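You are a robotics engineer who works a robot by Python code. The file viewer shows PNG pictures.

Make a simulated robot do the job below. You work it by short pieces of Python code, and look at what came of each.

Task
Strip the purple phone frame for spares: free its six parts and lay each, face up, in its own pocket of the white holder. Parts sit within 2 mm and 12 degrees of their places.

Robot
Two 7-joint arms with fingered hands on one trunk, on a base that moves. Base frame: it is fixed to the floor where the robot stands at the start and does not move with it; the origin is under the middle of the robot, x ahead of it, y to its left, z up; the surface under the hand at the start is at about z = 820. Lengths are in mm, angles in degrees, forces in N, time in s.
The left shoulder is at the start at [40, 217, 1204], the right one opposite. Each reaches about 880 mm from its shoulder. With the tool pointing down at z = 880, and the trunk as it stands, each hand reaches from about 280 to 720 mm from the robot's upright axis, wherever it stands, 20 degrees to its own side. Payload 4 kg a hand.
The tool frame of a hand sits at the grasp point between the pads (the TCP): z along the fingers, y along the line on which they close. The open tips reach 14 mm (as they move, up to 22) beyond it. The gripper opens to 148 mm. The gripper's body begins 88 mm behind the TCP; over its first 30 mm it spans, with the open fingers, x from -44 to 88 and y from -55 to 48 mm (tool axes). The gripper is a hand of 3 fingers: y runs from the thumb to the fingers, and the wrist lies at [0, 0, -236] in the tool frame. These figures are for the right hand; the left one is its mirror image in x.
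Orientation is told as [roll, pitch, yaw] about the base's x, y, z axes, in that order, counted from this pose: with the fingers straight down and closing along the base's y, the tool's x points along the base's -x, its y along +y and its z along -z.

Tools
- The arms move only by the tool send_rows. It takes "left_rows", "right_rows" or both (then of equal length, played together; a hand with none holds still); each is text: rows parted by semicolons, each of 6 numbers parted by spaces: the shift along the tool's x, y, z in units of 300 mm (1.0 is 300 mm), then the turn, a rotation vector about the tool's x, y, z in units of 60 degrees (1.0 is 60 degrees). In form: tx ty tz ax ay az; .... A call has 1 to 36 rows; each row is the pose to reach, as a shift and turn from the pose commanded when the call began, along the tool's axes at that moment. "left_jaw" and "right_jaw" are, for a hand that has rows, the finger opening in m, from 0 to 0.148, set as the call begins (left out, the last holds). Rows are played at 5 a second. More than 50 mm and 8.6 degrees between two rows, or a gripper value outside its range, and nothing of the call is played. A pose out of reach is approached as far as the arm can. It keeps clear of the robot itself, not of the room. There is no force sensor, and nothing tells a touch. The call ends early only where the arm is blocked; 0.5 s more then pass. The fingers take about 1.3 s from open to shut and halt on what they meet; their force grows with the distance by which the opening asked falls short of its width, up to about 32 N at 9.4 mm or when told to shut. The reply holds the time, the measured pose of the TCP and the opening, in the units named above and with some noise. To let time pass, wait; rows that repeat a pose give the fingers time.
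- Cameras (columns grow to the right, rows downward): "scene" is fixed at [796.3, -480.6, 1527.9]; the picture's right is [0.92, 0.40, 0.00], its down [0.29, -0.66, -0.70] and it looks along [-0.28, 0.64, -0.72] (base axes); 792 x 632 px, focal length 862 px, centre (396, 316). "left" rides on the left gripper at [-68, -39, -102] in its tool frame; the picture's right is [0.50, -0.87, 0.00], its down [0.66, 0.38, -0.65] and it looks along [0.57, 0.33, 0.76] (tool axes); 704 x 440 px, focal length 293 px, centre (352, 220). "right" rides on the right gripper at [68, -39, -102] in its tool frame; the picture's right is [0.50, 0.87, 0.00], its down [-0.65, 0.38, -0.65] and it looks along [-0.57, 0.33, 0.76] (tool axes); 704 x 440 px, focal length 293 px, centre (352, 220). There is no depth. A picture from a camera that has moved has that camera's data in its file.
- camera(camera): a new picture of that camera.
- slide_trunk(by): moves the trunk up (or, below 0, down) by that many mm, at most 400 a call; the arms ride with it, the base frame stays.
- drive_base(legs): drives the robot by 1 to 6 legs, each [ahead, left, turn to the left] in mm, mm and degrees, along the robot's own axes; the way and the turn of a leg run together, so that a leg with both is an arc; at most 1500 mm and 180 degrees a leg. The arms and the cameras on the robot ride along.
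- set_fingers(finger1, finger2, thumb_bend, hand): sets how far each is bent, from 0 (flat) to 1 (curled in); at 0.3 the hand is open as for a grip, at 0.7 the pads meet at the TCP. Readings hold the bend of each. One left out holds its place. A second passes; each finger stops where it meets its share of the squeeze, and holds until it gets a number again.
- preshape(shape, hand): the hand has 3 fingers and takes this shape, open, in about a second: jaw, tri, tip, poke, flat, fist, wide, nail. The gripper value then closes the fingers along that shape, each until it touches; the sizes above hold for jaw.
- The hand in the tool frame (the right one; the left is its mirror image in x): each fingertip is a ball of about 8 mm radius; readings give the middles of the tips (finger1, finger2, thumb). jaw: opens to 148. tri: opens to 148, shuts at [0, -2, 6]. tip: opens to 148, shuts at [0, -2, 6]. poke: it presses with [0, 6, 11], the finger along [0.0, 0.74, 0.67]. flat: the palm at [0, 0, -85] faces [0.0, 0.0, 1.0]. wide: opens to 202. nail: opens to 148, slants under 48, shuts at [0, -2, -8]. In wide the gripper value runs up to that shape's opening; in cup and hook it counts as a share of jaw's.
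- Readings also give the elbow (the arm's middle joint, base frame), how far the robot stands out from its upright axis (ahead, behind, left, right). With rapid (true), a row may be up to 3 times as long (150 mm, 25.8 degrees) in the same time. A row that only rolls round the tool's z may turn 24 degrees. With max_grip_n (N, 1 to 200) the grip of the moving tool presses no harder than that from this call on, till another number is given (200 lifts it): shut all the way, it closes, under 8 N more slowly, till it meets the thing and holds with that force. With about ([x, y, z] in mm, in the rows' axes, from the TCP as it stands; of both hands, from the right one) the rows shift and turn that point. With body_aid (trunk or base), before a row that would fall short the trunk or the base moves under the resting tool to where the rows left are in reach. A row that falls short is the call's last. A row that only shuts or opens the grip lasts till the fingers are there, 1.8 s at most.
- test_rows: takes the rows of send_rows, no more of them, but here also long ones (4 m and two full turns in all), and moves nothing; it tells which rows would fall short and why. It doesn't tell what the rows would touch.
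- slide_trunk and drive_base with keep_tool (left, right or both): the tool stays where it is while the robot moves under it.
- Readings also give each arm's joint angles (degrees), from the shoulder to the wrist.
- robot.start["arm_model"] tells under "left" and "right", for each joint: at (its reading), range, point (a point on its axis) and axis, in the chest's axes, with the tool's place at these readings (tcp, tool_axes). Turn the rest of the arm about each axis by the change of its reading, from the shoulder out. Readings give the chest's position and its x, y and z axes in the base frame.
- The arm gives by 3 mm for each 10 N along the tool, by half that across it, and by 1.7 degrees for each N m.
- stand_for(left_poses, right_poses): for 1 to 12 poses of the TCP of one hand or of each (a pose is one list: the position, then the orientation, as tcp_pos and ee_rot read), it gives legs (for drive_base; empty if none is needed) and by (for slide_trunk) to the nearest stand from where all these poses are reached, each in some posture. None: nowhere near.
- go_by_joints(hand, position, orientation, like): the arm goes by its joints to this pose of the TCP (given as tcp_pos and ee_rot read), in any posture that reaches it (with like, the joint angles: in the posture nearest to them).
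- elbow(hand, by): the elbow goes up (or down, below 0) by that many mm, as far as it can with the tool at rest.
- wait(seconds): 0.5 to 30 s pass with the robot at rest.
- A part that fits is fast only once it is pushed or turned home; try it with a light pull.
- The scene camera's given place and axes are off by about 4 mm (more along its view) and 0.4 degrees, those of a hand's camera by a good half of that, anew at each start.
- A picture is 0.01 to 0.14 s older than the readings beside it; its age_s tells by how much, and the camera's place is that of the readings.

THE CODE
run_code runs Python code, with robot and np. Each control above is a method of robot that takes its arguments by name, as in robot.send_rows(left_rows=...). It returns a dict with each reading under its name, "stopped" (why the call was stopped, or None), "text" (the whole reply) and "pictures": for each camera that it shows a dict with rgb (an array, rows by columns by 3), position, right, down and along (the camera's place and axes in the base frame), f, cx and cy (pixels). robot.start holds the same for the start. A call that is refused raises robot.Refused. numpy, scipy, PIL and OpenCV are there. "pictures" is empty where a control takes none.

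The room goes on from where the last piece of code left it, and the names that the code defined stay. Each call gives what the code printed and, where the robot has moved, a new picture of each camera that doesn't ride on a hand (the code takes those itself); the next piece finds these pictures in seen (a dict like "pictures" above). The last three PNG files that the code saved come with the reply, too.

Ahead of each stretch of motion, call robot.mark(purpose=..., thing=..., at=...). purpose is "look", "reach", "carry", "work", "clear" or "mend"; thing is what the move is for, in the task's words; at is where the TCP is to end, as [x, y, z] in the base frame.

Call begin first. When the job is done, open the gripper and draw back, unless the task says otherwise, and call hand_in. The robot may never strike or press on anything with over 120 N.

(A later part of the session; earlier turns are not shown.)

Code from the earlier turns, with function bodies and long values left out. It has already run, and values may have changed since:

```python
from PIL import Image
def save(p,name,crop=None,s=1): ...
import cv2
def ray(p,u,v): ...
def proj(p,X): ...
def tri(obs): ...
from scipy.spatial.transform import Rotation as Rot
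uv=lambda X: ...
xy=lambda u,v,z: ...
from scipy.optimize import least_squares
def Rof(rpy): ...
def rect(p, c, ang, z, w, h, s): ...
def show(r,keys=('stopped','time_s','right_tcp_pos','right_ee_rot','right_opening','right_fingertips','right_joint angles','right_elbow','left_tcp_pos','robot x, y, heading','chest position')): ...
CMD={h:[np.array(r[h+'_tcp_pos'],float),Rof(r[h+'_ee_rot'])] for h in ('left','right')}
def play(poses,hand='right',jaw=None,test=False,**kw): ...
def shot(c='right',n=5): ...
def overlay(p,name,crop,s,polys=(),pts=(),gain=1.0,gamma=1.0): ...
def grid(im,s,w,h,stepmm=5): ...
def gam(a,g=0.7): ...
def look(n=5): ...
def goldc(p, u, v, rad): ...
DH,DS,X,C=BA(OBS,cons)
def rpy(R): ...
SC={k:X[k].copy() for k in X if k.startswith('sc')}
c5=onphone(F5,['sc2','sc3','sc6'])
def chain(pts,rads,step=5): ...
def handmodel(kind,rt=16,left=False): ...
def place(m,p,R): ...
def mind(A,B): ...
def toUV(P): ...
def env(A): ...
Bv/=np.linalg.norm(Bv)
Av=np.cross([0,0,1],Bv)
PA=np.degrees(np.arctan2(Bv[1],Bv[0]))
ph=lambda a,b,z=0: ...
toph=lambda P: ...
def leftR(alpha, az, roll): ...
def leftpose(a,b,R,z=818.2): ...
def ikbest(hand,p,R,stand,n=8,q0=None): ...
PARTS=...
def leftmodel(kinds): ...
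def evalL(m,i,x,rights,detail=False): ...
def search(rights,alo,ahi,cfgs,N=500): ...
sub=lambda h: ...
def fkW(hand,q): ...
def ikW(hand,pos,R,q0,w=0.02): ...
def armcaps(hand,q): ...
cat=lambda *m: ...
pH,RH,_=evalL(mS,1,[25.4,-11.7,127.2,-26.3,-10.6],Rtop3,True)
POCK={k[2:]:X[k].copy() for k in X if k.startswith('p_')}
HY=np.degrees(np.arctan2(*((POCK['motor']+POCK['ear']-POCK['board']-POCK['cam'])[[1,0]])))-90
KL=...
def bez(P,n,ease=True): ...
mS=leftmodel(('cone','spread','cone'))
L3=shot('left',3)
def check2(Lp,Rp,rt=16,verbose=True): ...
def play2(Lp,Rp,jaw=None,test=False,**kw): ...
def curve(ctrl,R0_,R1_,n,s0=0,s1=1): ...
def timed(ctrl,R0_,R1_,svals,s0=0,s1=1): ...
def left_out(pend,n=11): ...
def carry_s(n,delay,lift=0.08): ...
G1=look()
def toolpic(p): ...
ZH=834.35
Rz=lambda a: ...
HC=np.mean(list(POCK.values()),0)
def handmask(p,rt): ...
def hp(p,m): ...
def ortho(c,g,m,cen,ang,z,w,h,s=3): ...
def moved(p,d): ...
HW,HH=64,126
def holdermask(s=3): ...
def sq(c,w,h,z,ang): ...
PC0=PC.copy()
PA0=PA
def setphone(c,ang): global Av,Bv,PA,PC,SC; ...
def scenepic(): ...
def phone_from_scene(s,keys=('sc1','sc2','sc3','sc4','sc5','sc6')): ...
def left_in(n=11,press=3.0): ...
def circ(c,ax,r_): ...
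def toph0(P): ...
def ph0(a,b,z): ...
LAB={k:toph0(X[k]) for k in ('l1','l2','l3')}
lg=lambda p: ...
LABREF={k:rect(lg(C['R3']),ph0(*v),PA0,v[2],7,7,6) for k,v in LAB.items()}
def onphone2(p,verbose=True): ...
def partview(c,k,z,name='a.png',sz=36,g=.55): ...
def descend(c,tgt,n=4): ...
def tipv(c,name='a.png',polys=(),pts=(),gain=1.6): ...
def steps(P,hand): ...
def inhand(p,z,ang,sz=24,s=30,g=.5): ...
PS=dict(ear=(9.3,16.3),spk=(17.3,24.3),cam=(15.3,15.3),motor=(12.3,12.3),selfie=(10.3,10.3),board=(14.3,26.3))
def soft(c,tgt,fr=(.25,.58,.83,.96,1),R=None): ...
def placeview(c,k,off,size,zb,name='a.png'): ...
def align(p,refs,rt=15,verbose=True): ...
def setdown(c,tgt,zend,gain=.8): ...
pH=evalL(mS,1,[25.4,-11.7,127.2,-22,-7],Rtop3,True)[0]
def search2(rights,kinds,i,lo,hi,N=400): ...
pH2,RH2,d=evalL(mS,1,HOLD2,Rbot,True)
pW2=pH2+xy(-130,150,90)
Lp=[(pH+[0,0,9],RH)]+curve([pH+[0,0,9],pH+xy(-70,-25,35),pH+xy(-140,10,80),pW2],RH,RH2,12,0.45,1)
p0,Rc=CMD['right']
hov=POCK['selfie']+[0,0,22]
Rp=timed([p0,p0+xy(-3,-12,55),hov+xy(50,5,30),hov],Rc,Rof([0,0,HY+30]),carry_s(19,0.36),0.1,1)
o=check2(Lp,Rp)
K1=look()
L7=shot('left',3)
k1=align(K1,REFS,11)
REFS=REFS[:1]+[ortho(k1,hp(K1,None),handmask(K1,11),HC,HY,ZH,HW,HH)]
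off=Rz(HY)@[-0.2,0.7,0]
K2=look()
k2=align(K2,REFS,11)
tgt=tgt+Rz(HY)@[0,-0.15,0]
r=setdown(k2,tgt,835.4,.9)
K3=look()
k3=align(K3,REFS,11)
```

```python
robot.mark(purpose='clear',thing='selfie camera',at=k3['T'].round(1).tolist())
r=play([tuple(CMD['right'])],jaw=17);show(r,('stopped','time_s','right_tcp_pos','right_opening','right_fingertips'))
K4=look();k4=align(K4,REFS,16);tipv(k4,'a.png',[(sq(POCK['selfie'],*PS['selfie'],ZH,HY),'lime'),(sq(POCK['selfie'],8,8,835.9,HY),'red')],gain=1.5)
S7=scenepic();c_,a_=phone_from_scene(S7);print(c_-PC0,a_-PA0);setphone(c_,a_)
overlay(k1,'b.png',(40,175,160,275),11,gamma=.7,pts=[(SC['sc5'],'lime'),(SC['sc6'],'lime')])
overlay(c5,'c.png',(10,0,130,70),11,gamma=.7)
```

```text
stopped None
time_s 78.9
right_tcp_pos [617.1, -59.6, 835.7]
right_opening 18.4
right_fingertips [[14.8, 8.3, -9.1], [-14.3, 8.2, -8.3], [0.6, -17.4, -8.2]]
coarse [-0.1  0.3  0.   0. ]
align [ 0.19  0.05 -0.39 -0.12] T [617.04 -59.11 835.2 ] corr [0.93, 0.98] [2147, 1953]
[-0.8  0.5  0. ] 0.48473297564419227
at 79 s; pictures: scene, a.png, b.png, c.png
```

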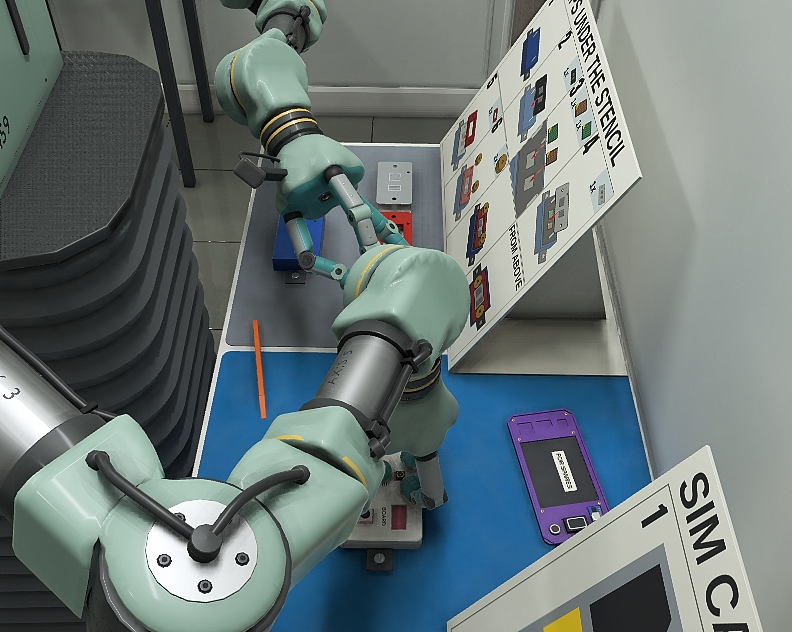

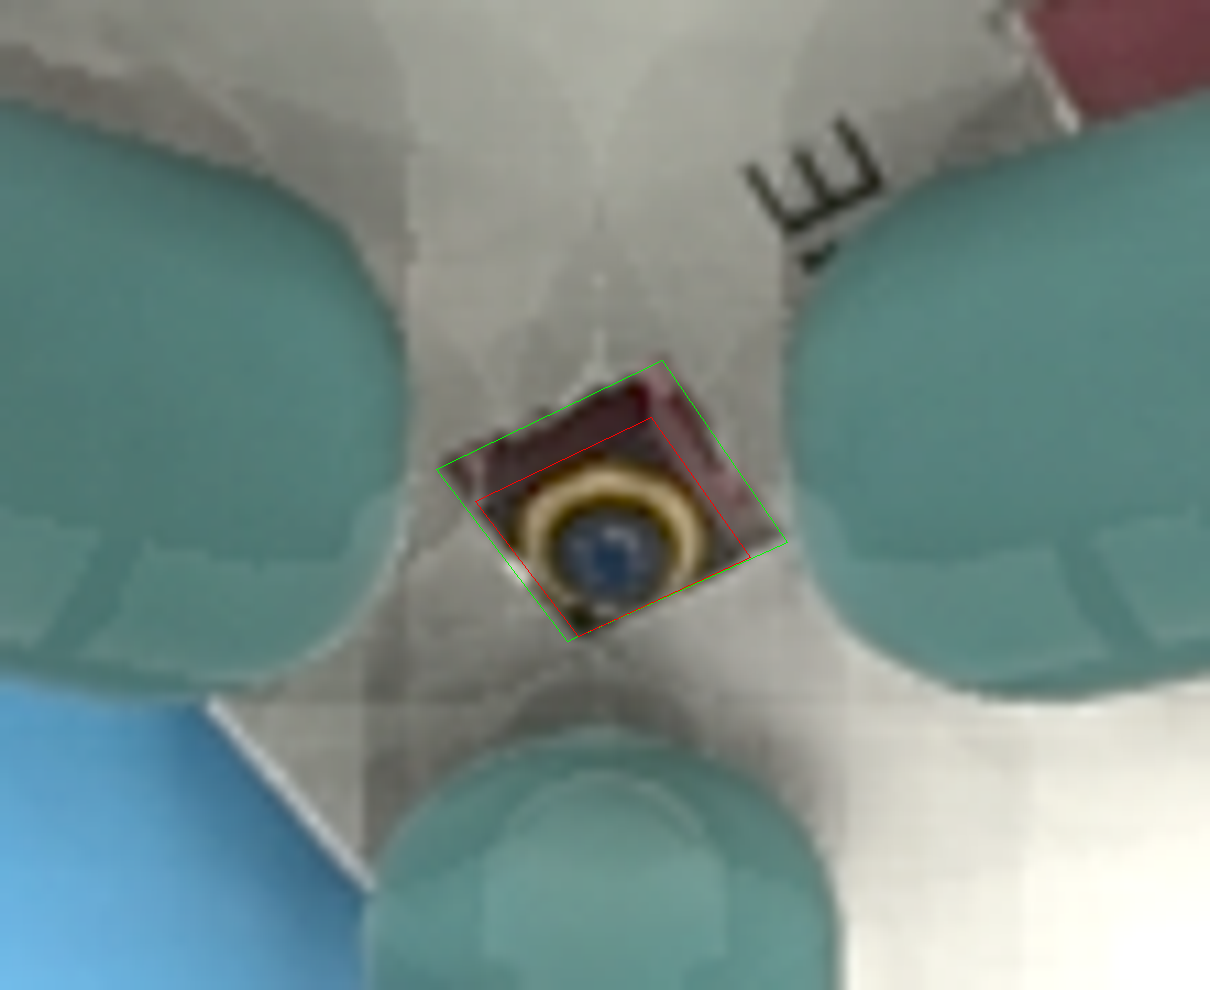

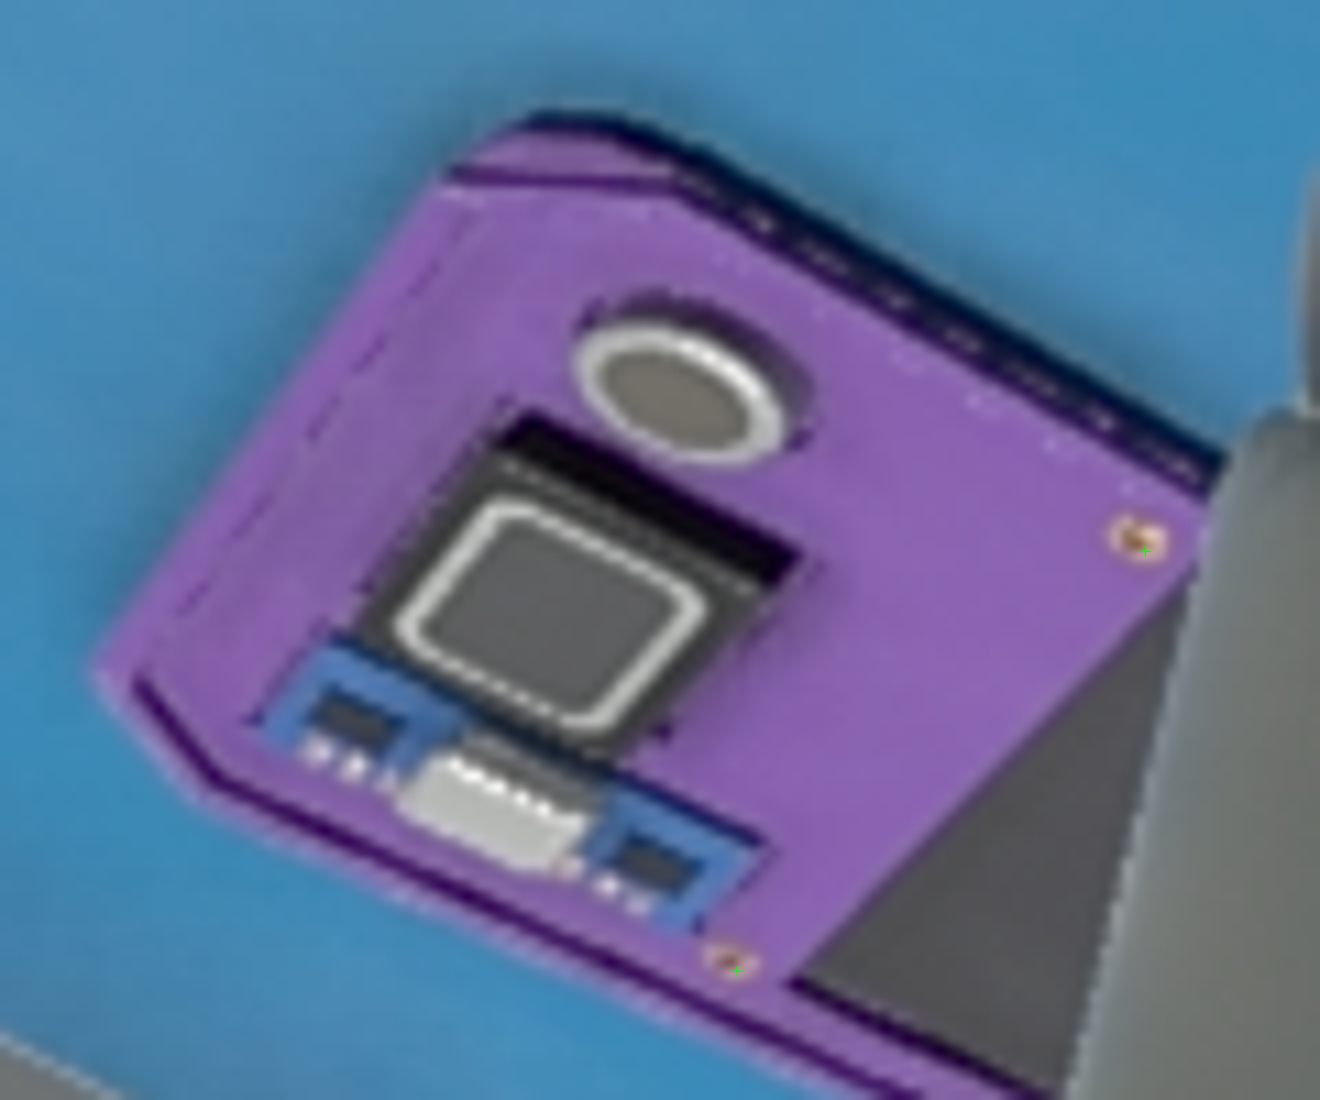

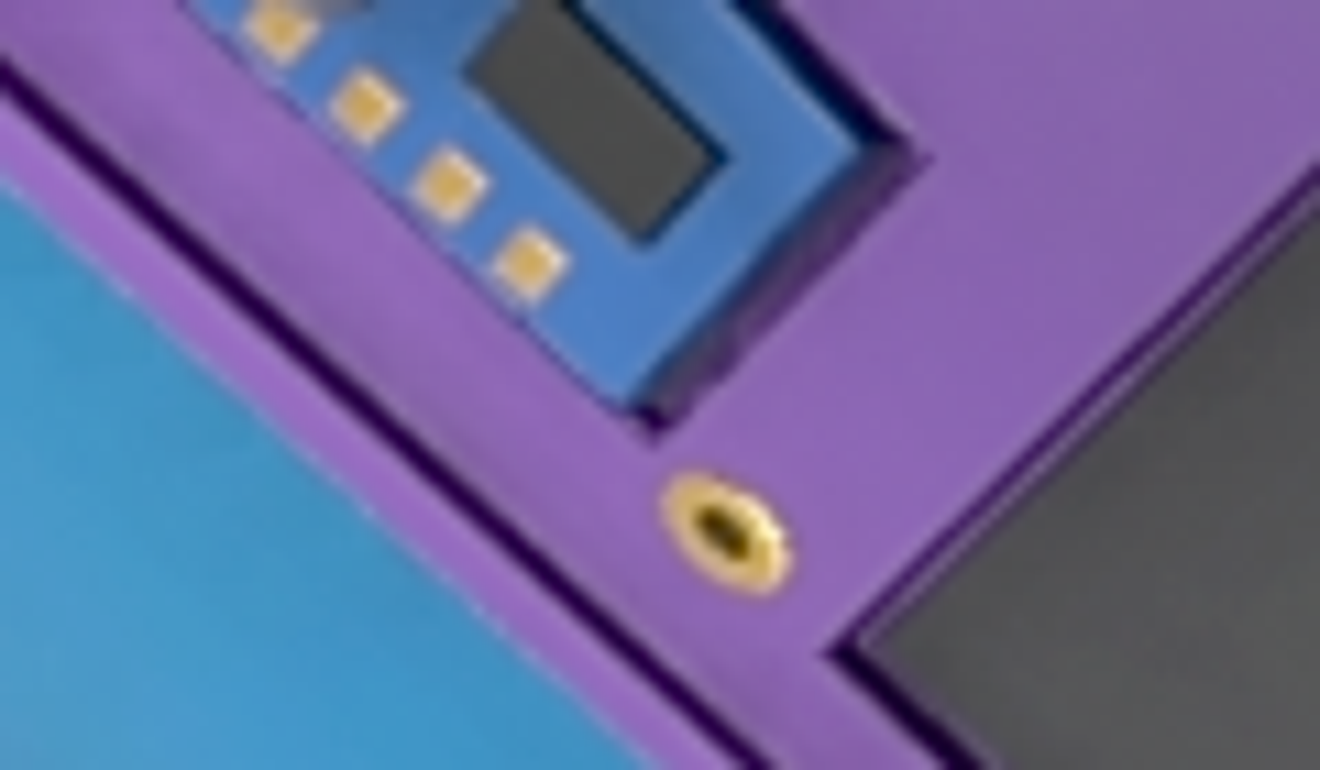

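```python
P3=[];ob=[]
for k,q,rad in (('sc5',(40+1138/11,175+537/11),5),('sc6',(40+731/11,175+960/11),4),('sc3',(502/2,570/2),4),('sc1',(551/2,597/2),3.5)):
    P3.append(SC[k]);ob.append(goldc(K1,*q,rad))
s=least_squares(lambda d:np.r_[((proj(moved(k1,d),np.array(P3))-np.array(ob))/.25).ravel(),d[:2]/3.,d[2]/.5,d[3]/2],np.zeros(4));kb=moved(k1,s.x);print(s.x,s.fun)
ims=[grid(gam(rect(kb,ph(-58,0),PA,zz,76,44,16),.7),16,76,44) for zz in (821.3,823.7)]
Image.fromarray(np.vstack(ims)).save('a.png')
ims=[grid(gam(rect(C[k],ph0(-58,0,0),PA0,822.8,76,44,16),.7),16,76,44) for k in ('R1','R2')]
Image.fromarray(np.vstack(ims)).save('b.png')
```

```text
[-0.2  0.2  0.4  0.1] [-0.2  0.1 -0.3 -0.1  0.7  0.3 -0.1 -0.2 -0.1  0.1  0.8  0.1]
at 79 s; pictures: a.png, b.png
```

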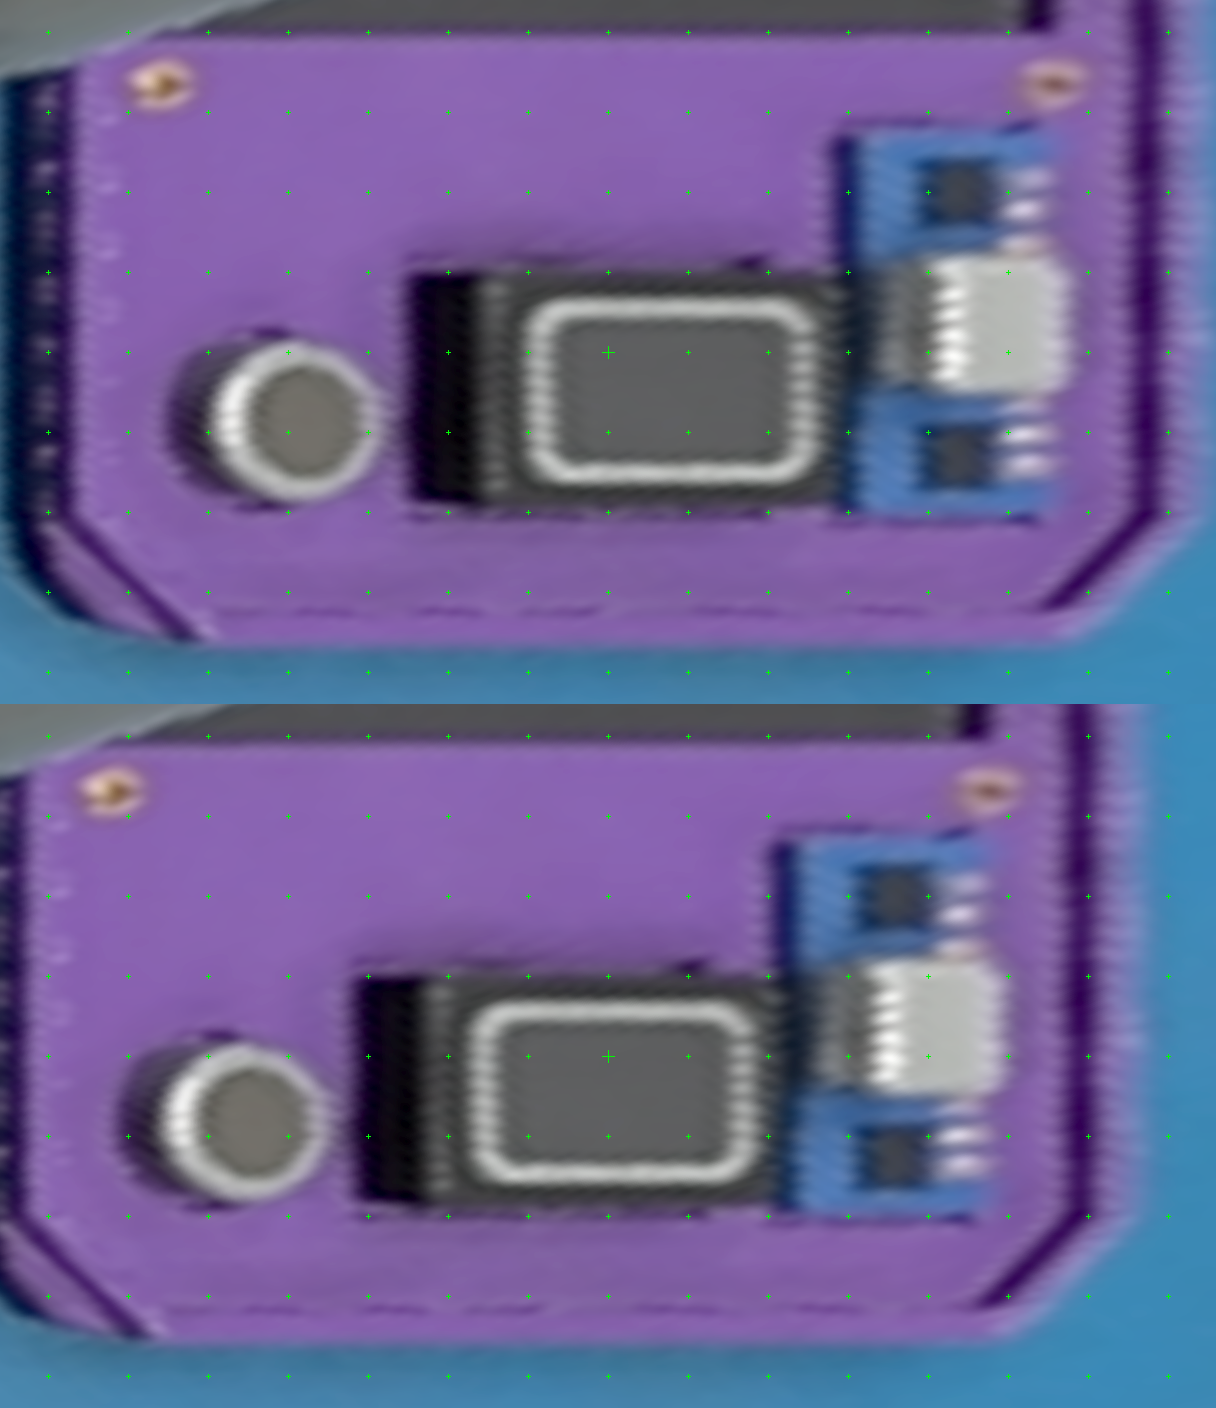

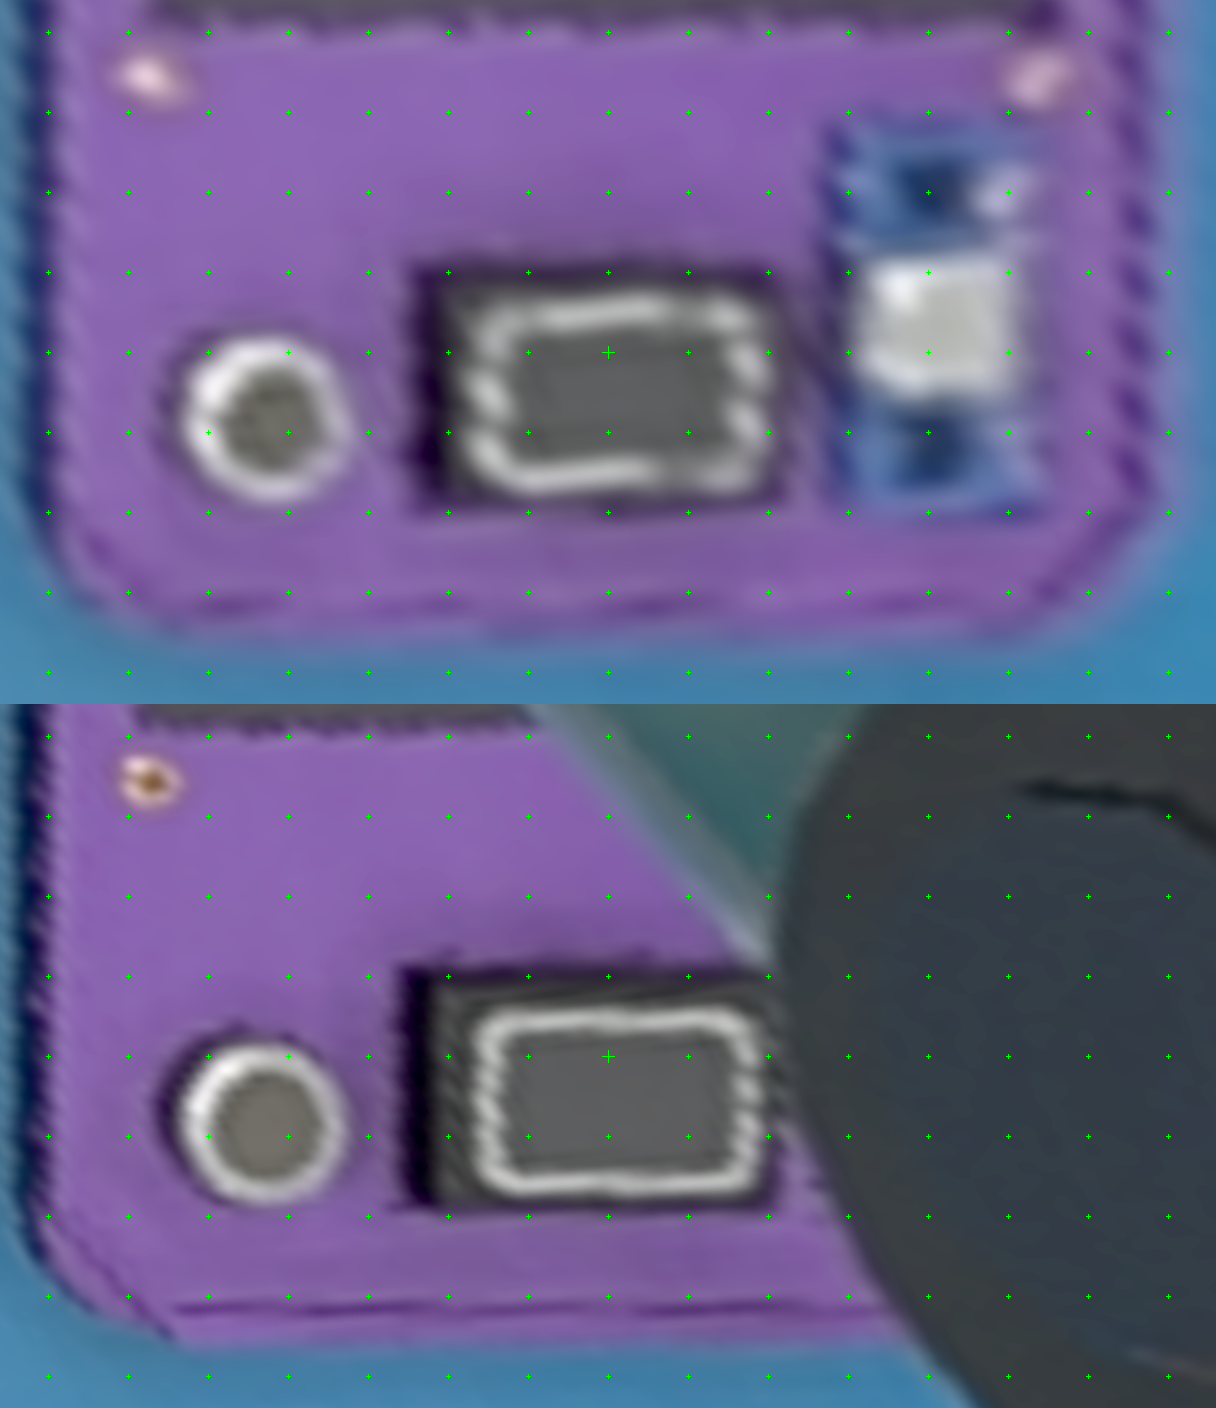

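```python
PARTS.update(spk=(-60.4,-0.65),motor=(-62.3,-21.8),board=(-56.3,20.4))
Rbot=[sub(place(handmodel('nail',rt),ph(*PARTS[k],z),Rof([0,0,PA+y]))) for k,y,rt in (('spk',30,21),) for z in (823,836)]
pH2,RH2,d=evalL(mS,1,[22.5,-35,116,20,-4],Rbot,True);print(d)
def left_in2(n=10,press=3.0):
    p0=CMD['left'][0]
    return curve([p0,pH2+xy(-120,20,65),pH2+xy(-55,-12,35),pH2+[0,0,12]],CMD['left'][1],RH2,n)+[(pH2+[0,0,4],RH2),(pH2-[0,0,press/2],RH2),(pH2-[0,0,press],RH2)]
def left_out2(pend,n=10):
    return [(pH2+[0,0,9],RH2)]+curve([pH2+[0,0,9],pH2+xy(-55,-12,35),pH2+xy(-120,20,65),pend],RH2,RH2,n)
p0,Rc=CMD['right'];hov=ph(-61.4,-2.25,838)+[0.5,0,0]
Rp=curve([p0,p0+[0,0,60],hov+xy(-30,5,50),hov],Rc,Rof([0,0,PA+30]),13,0.15,0.9)
Lp=[tuple(CMD['left'])]*2+left_in2()
o=check2(Lp,Rp,21);print(steps(Lp,'left'),steps(Rp,'right'),play2(Lp,Rp,test=True))
print(env(place(handmodel('nail',21),ph(-61.4,-2.25,823),Rof([0,0,PA+30]))))
```

```text
{'hand': 17, 'low': 6, 'wrist': [523.0, -118.0, 962.0], 'reach': 509, 'sL': 28, 'sR': 115, 'hold': 27, 'wall': 86, 'kit': 39}
[(96, 43, 81, 0), (99, 43, 81, 0), (93, 41, 77, 0), (85, 37, 71, 0), (77, 36, 64, 0), (61, 46, 58, 0), (44, 49, 57, 0), (28, 50, 40, 0), (17, 54, 22, 0), (12, 45, 6, 0), (14, 38, 0, 0), (17, 32, 4, 0), (18, 29, 8, 0), (18, 25, 8, 0), (18, 24, 8, 0)] q [ 57.   9. -89.  87.  18. -29. 123.] [  77.   32.  -90.   67. -127.   95.   60.]
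(np.float64(32.6), np.float64(0.0)) (np.float64(20.7), np.float64(1.4)) every row is in reach
left fingertips at the last pose, as now bent (base frame): [[716.0, -36.0, 878.0], [736.0, 32.0, 824.0], [703.0, -41.0, 862.0]]
right fingertips at the last pose, as now bent (base frame): [[767.0, -45.0, 847.0], [780.0, -19.0, 847.0], [797.0, -43.0, 847.0]]
{'sL': 129, 'sR': 14, 'hold': 79, 'wall': 26, 'kit': 185}
at 79 s; pictures: scene
```

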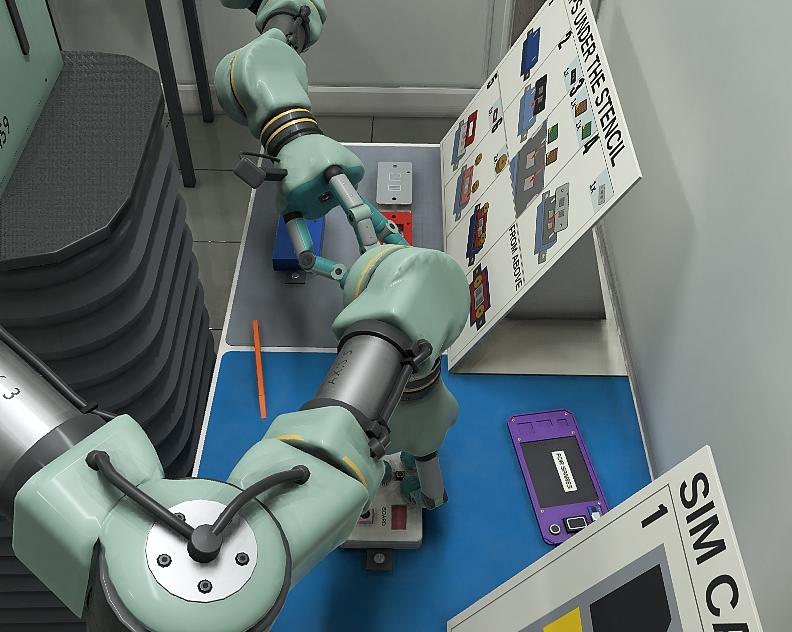

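```python
s0=C['S0']
a1=tri([(s0,895/2,1243/2),(G1,237/2,120/2)]);print(uv(a1[0]),a1[1])
a2=tri([(s0,895/2,1243/2),(L3,1246/2,72/2)]);print(uv(a2[0]),a2[1])
# edge = meeting line of the planes seen from two cameras
def plane(p,q1,q2):
    n=np.cross(ray(p,*q1),ray(p,*q2));return n/np.linalg.norm(n),p['position']
def meet(A,B,z):
    return uv(np.linalg.solve(np.array([A[0],B[0],[0,0,1]]),[A[0]@A[1],B[0]@B[1],z]))
Ps=plane(s0,(895/2,1243/2),(1416/2,891/2));Pl=plane(L3,(1246/2,72/2),(605/2,0));Pr=plane(C['R1'],(0,350/2),(315/2,0))
for z in (850,930,1000,1080): print(meet(Ps,Pl,z))
overlay(C['R1'],'a.png',(0,0,200,200),6,[(np.array([xy(584,-430,827),xy(738,-430,1083)]),'red')]);overlay(L3,'b.png',(280,0,660,130),4,[(np.array([xy(584,-430,827),xy(738,-430,1083)]),'red')])
```

```text
[ 586.7 -431.3  822.8] [[-0.5, 0.6], [0.1, 1.5]]
[ 586.9 -432.1  825.5] [[-0.1, 0.0], [-0.5, 0.2]]
[ 601.5 -431.8  850. ]
[ 649.5 -430.8  930. ]
[ 691.6 -429.9 1000. ]
[ 739.6 -428.9 1080. ]
at 79 s; pictures: a.png, b.png
```

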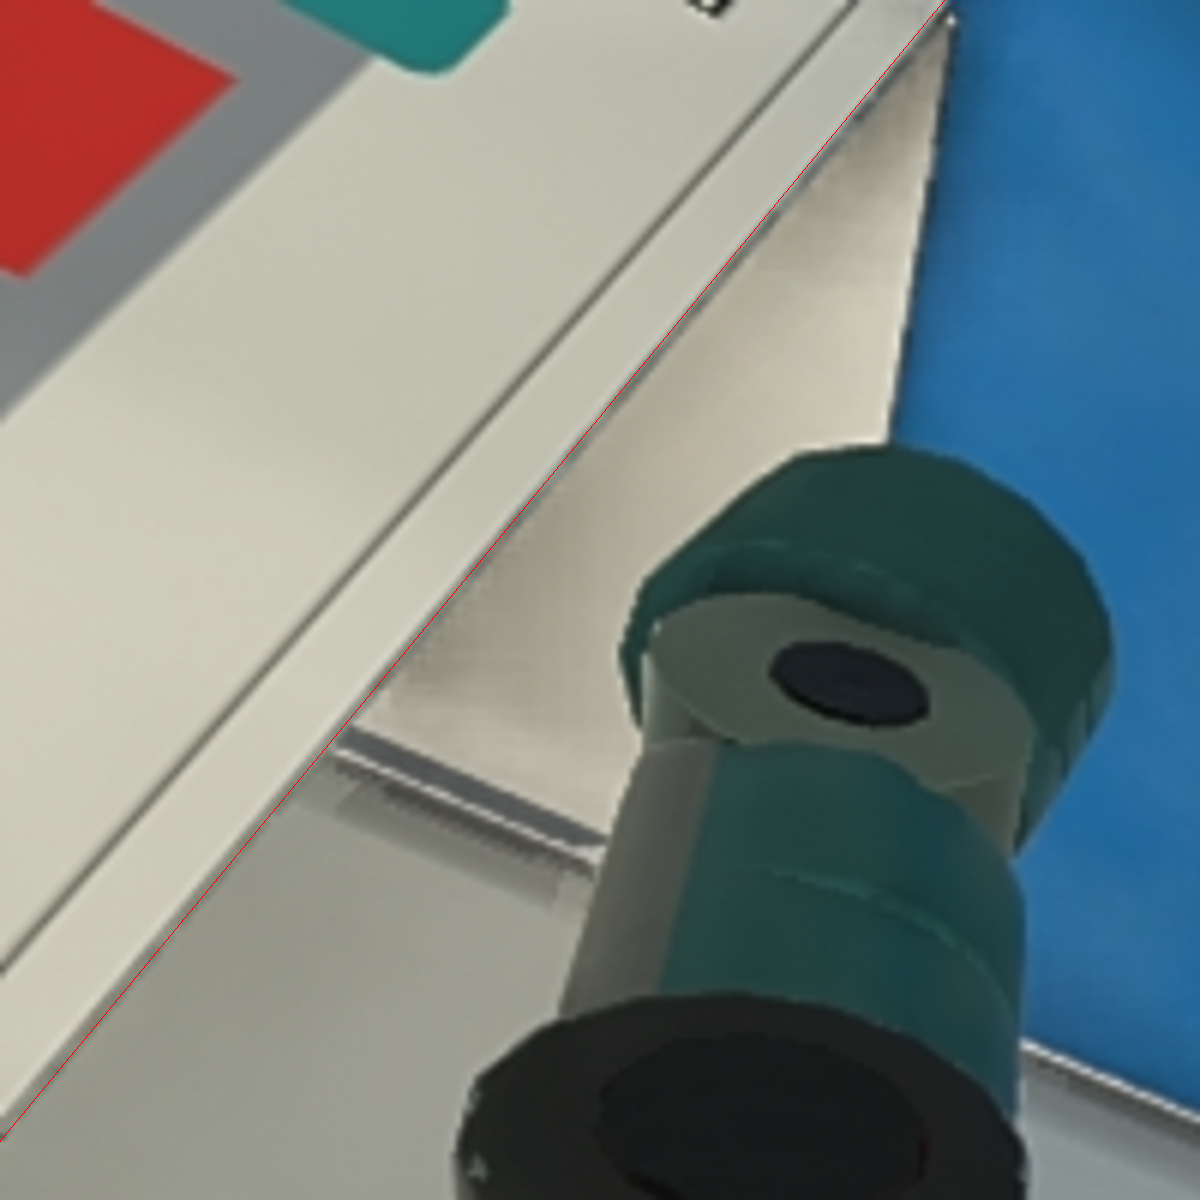

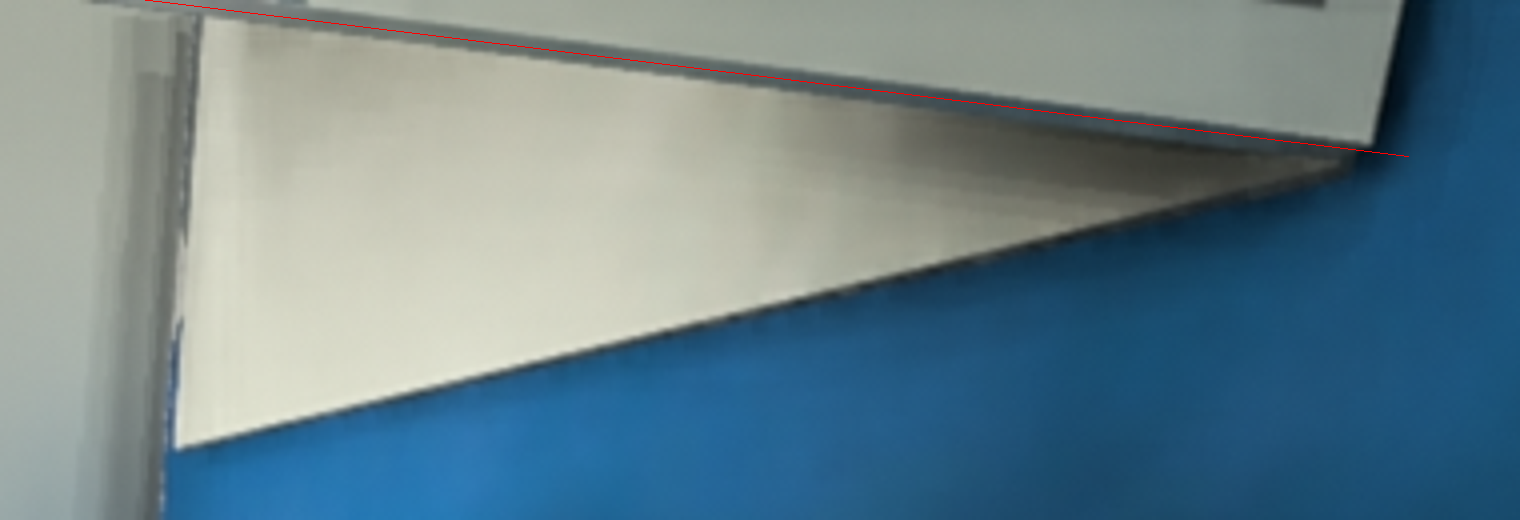

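```python
def lean(yaw,ta,tb):
    return Rot.from_rotvec(np.cross([0,0,1],ta*Av+tb*Bv),degrees=True).as_matrix()@Rof([0,0,yaw])
Rs=lean(PA+30,2.3,2.7)
for z in (823,833): print(env(place(handmodel('nail',21),ph(-61.4,-2.25,z),Rs)))
Rbot=[sub(place(handmodel('nail',21),ph(-61.4,-2.25,z),Rs)) for z in (823,833)]
pH2,RH2,d=evalL(mS,1,[22.5,-35,116,21,-4],Rbot,True);print(d)
hov=ph(-61.0,-2.25,833)+[0.5,0,0]
Rp=curve([p0,p0+[0,0,55],hov+xy(0,45,45),hov],Rc,Rs,14,0.15,0.95)
Lp=[tuple(CMD['left'])]*4+left_in2()
o=check2(Lp,Rp,21);print(steps(Lp,'left'),steps(Rp,'right'),play2(Lp,Rp,test=True))
print([np.round(uv(p)).tolist() for p,_ in Rp])
```

```text
{'sL': 117, 'sR': 18, 'hold': 81, 'wall': 17, 'kit': 185}
{'sL': 117, 'sR': 14, 'hold': 85, 'wall': 17, 'kit': 185}
{'hand': 17, 'low': 6, 'wrist': [523.0, -118.0, 962.0], 'reach': 508, 'sL': 27, 'sR': 116, 'hold': 27, 'wall': 86, 'kit': 38}
[(96, 43, 81, 0), (98, 43, 81, 0), (101, 43, 80, 0), (107, 43, 77, 0), (105, 41, 75, 0), (100, 37, 74, 0), (89, 36, 72, 0), (75, 45, 56, 0), (63, 49, 42, 0), (49, 50, 30, 0), (35, 54, 22, 0), (22, 45, 18, 0), (16, 38, 16, 0), (17, 32, 14, 0), (17, 29, 14, 0), (17, 25, 14, 0), (17, 24, 14, 0)] q [ 57.   9. -89.  87.  18. -29. 123.] [  77.   29.  -92.   63. -127.   97.   58.]
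(np.float64(32.5), np.float64(0.0)) (np.float64(19.4), np.float64(1.3)) every row is in reach
left fingertips at the last pose, as now bent (base frame): [[715.0, -35.0, 878.0], [735.0, 33.0, 824.0], [703.0, -40.0, 862.0]]
right fingertips at the last pose, as now bent (base frame): [[767.0, -44.0, 843.0], [780.0, -18.0, 841.0], [797.0, -42.0, 842.0]]
[[547.0, -296.0, 840.0], [551.0, -296.0, 849.0], [561.0, -296.0, 858.0], [575.0, -296.0, 865.0], [592.0, -297.0, 869.0], [611.0, -298.0, 871.0], [630.0, -300.0, 871.0], [649.0, -303.0, 869.0], [667.0, -306.0, 865.0], [683.0, -312.0, 859.0], [695.0, -318.0, 852.0], [703.0, -325.0, 844.0], [706.0, -332.0, 838.0], [707.0, -337.0, 833.0]]
at 79 s; pictures: scene
```

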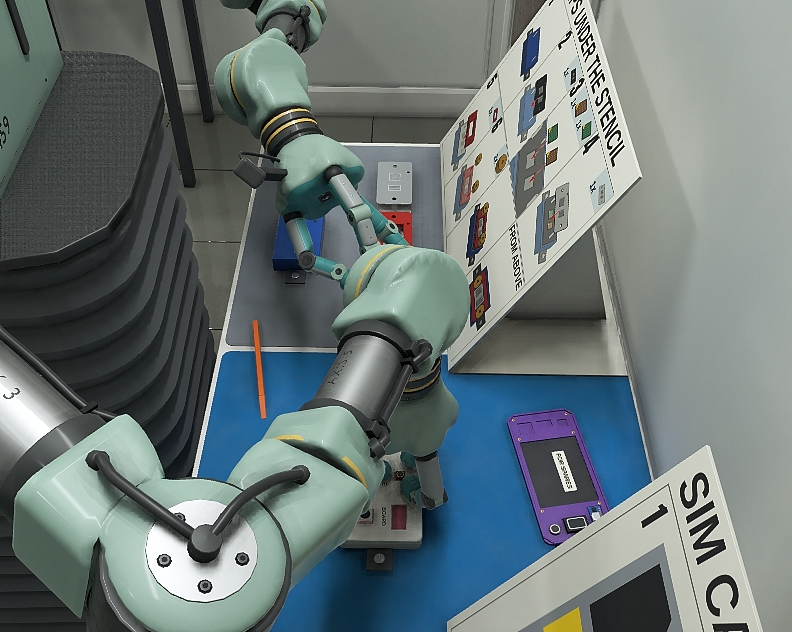

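```python
Rp=curve([p0,p0+[0,0,45],p0+[0,0,45],hov+xy(15,50,55),hov],Rc,Rs,15,0.15,0.95)
Lp=[tuple(CMD['left'])]*4+left_in2()
o=check2(Lp,Rp,21);assert o[:,:3].min()>11
robot.mark(purpose='reach',thing='speaker in the purple phone frame, left finger holds the frame',at=hov.round(1).tolist())
r=play2(Lp,Rp,jaw=26.5);show(r,KL+('right_ee_rot','right_fingertips'));print(rpy(Rs),pH2)
M1=look();m1=onphone2(M1);print(M1['T'])
partview(m1,'spk',(821.3,824.2),sz=36);save(M1,'r.png',s=2)
```

```text
[(96, 43, 81, 0), (97, 43, 83, 0), (99, 43, 84, 0), (103, 43, 81, 0), (99, 41, 78, 0), (93, 37, 75, 0), (80, 36, 75, 0), (64, 45, 68, 0), (50, 49, 53, 0), (37, 50, 40, 0), (26, 54, 29, 0), (15, 45, 23, 0), (10, 38, 19, 0), (13, 32, 16, 0), (17, 29, 14, 0), (17, 25, 14, 0), (17, 24, 14, 0)] q [ 57.   9. -89.  87.  18. -29. 123.] [  77.   29.  -92.   63. -127.   97.   58.]
Traceback (most recent call last):
  File "code74", line 4, in <module>
    o=check2(Lp,Rp,21);assert o[:,:3].min()>11
                              ^^^^^^^^^^^^^^^^
AssertionError
at 79 s; pictures: none, as the robot has not moved
```

```python
Lp=[tuple(CMD['left'])]*6+left_in2()
o=check2(Lp,Rp,21);assert o[:,:3].min()>12
robot.mark(purpose='reach',thing='speaker in the purple phone frame, left finger holds the frame',at=hov.round(1).tolist())
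r=play2(Lp,Rp,jaw=26.5);show(r,KL+('right_ee_rot','right_fingertips'));print(rpy(Rs),pH2)
M1=look();m1=onphone2(M1);print(M1['T'])
partview(m1,'spk',(821.3,824.2),sz=36);save(M1,'r.png',s=2)
```

```text
[(96, 43, 81, 0), (97, 43, 83, 0), (99, 43, 84, 0), (103, 43, 81, 0), (110, 43, 78, 0), (119, 43, 75, 0), (121, 41, 75, 0), (117, 37, 68, 0), (108, 36, 53, 0), (97, 45, 40, 0), (85, 49, 29, 0), (70, 50, 23, 0), (51, 54, 19, 0), (32, 45, 16, 0), (21, 38, 14, 0), (17, 32, 14, 0), (17, 29, 14, 0), (17, 25, 14, 0), (17, 24, 14, 0)] q [ 57.   9. -89.  87.  18. -29. 123.] [  77.   29.  -92.   63. -127.   97.   58.]
stopped None
time_s 83.2
left_tcp_pos [707.0, -30.3, 872.2]
left_ee_rot [48.1, -55.4, -87.9]
left_bend [0.68, 0.31, 0.68]
left_fingertips [[-10.8, 5.9, 6.2], [68.0, 40.8, 7.1], [0.3, -11.8, 6.2]]
left_joint angles [56.6, 9.6, -88.7, 89.1, 17.8, -31.1, 122.6]
left_elbow [342.9, 304.5, 1005.6]
right_tcp_pos [778.0, -35.1, 832.4]
right_opening 27.8
chest position [143.9, -66.0, 1203.6]
right_ee_rot [-0.3, 3.4, 62.8]
right_fingertips [[19.0, 10.9, -8.1], [-17.9, 11.5, -7.7], [0.0, -21.5, -8.1]]
[-0.6  3.5 63.1] [706.3 -29.7 871.9]
['l1', 'l4'] d [ 0.78  0.9  -0.15  0.25] T [779.41 -34.78 832.07] ph [-59.65  -4.13 832.07] res 0.06
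[778.6 -35.7 832.2]
at 83 s; pictures: scene, a.png, r.png
```

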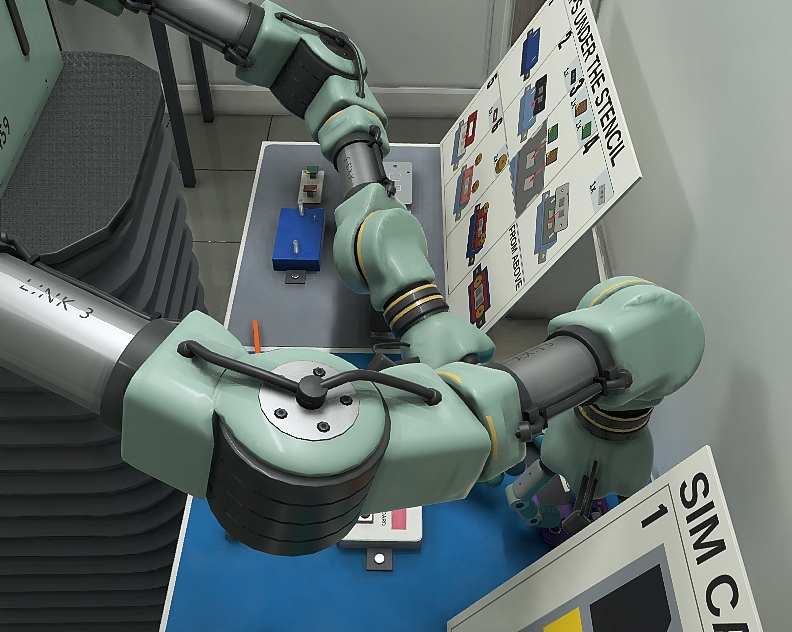

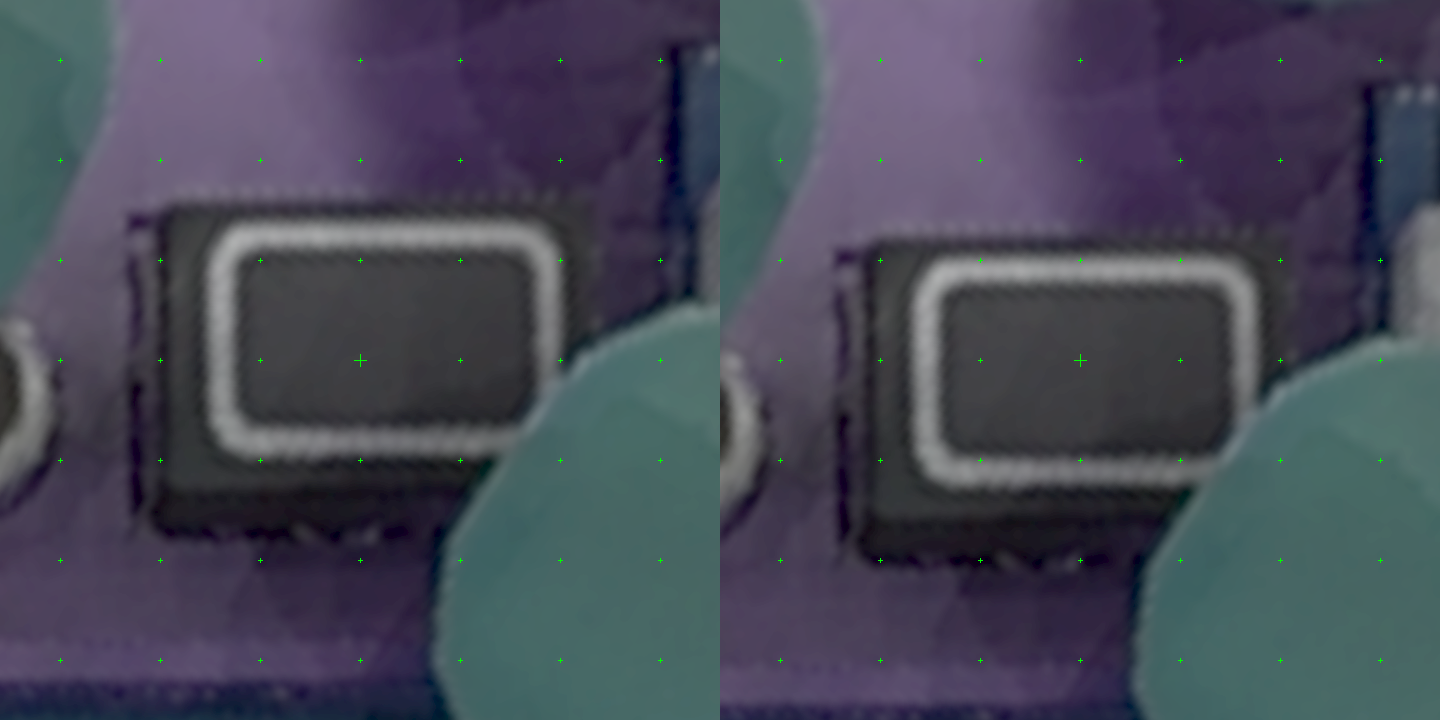

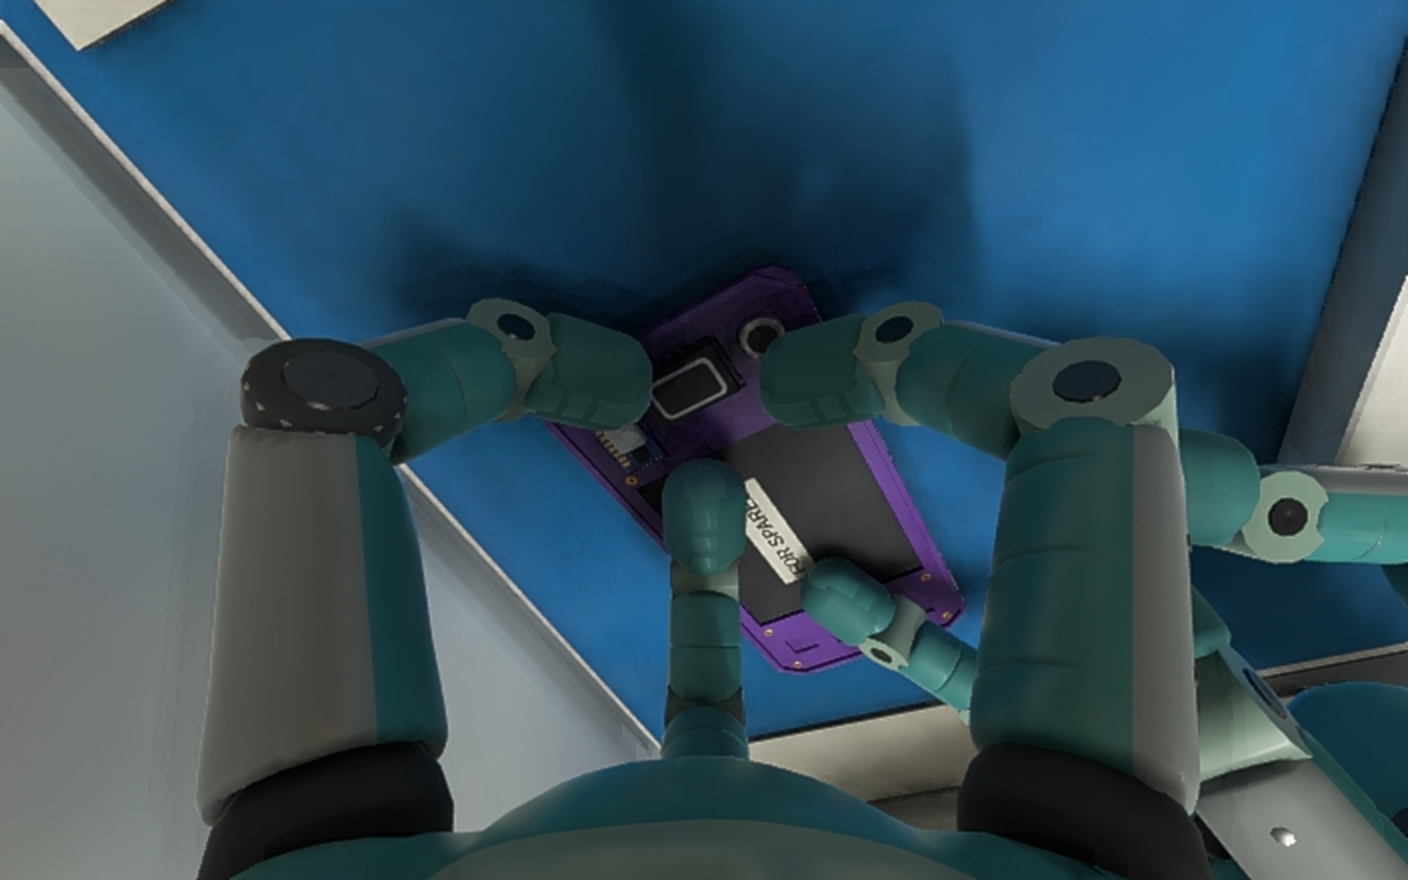

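```python
import inspect
def onphone2(p,verbose=True):
    P3=[];ob=[];used=[]
    for k,v in LAB.items():
        W=ph(*v);u,w=proj(p,W)
        if not(12<u<692 and 12<w<400): continue
        o=rect(lg(p),W,PA,v[2],13,13,6);s=cv2.matchTemplate(o,LABREF[k],cv2.TM_CCOEFF_NORMED);_,mx,_,(x,y)=cv2.minMaxLoc(s)
        if mx<.95 or min(x,y)<1 or max(x,y)>35: continue
        fx=x+.5*(s[y,x-1]-s[y,x+1])/(s[y,x-1]-2*s[y,x]+s[y,x+1]);fy=y+.5*(s[y-1,x]-s[y+1,x])/(s[y-1,x]-2*s[y,x]+s[y+1,x])
        P3.append(W);ob.append(proj(p,W+Rz(PA)@[(fx-18)/6,-(fy-18)/6,0]));used.append(k)
    for k in SC:
        u,v=proj(p,SC[k]);dist=(SC[k]-p['position'])@p['along']
        if not(8<u<696 and 8<v<380): continue
        g=goldc(p,u,v,2.4*293/dist+1.5)
        if g is None: continue
        h=int(2.2*293/dist)+1;a=p['rgb'][int(g[1])-h:int(g[1])+h+1,int(g[0])-h:int(g[0])+h+1].astype(float)
        if a.size==0: continue
        sm=a.sum(-1)+10
        if (((a[...,1]-a[...,0])/sm>.06)&((a[...,2]-a[...,1])/sm<.04)).sum()>2 or ((a[...,0]-a[...,2])/sm>.06).sum()<4: continue
        P3.append(SC[k]);ob.append(g);used.append(k)
    def f(d):
        c=moved(p,d);return np.r_[((proj(c,np.array(P3))-np.array(ob))/.25).ravel(),d[:2]/3.,d[2]/.7,d[3]/2]
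    s=least_squares(f,np.zeros(4),loss='soft_l1');c=moved(p,s.x)
    if verbose:
        with np.printoptions(precision=2): print(used,'d',s.x,'T',c['T'],'ph',toph(c['T']),'res',np.abs(s.fun[:-4]*.25).max().round(2))
    return c
m1=onphone2(M1);partview(m1,'spk',(821.3,824.2),'b.png',sz=36)
assert np.abs(toph(m1['T'])-[-59.65,-4.13,832.07]).max()<1.2
tgt=ph(-61.4,-2.1,821.2)
robot.mark(purpose='reach',thing='speaker',at=tgt.round(1).tolist())
r=descend(m1,tgt);show(r,('stopped','time_s','right_tcp_pos','right_ee_rot','right_opening'))
M2=look();m2=onphone2(M2)
def tipw(c,name='a.png',polys=(),pts=(),gain=1.8): return overlay(c,name,(282,145,422,255),9,list(polys),list(pts),gain=gain,gamma=.6)
tipw(m2,pts=[(np.r_[m2['T'][:2],824.2],'yellow')])
```

```text
['l1', 'l4', 'sc1', 'sc3', 'sc4', 'sc6'] d [0.13 0.98 0.55 0.14] T [778.76 -34.7  832.77] ph [-59.23  -4.63 832.77] res 1.16
stopped None
time_s 84.7
right_tcp_pos [783.9, -34.8, 823.9]
right_ee_rot [-0.6, 3.6, 62.9]
right_opening 27.7
['l1', 'l4', 'sc2', 'sc3', 'sc4', 'sc6'] d [-0.86 -0.11  0.1   0.32] T [783.78 -35.03 823.8 ] ph [-62.25  -0.61 823.8 ] res 1.06
at 85 s; pictures: scene, b.png, a.png
```

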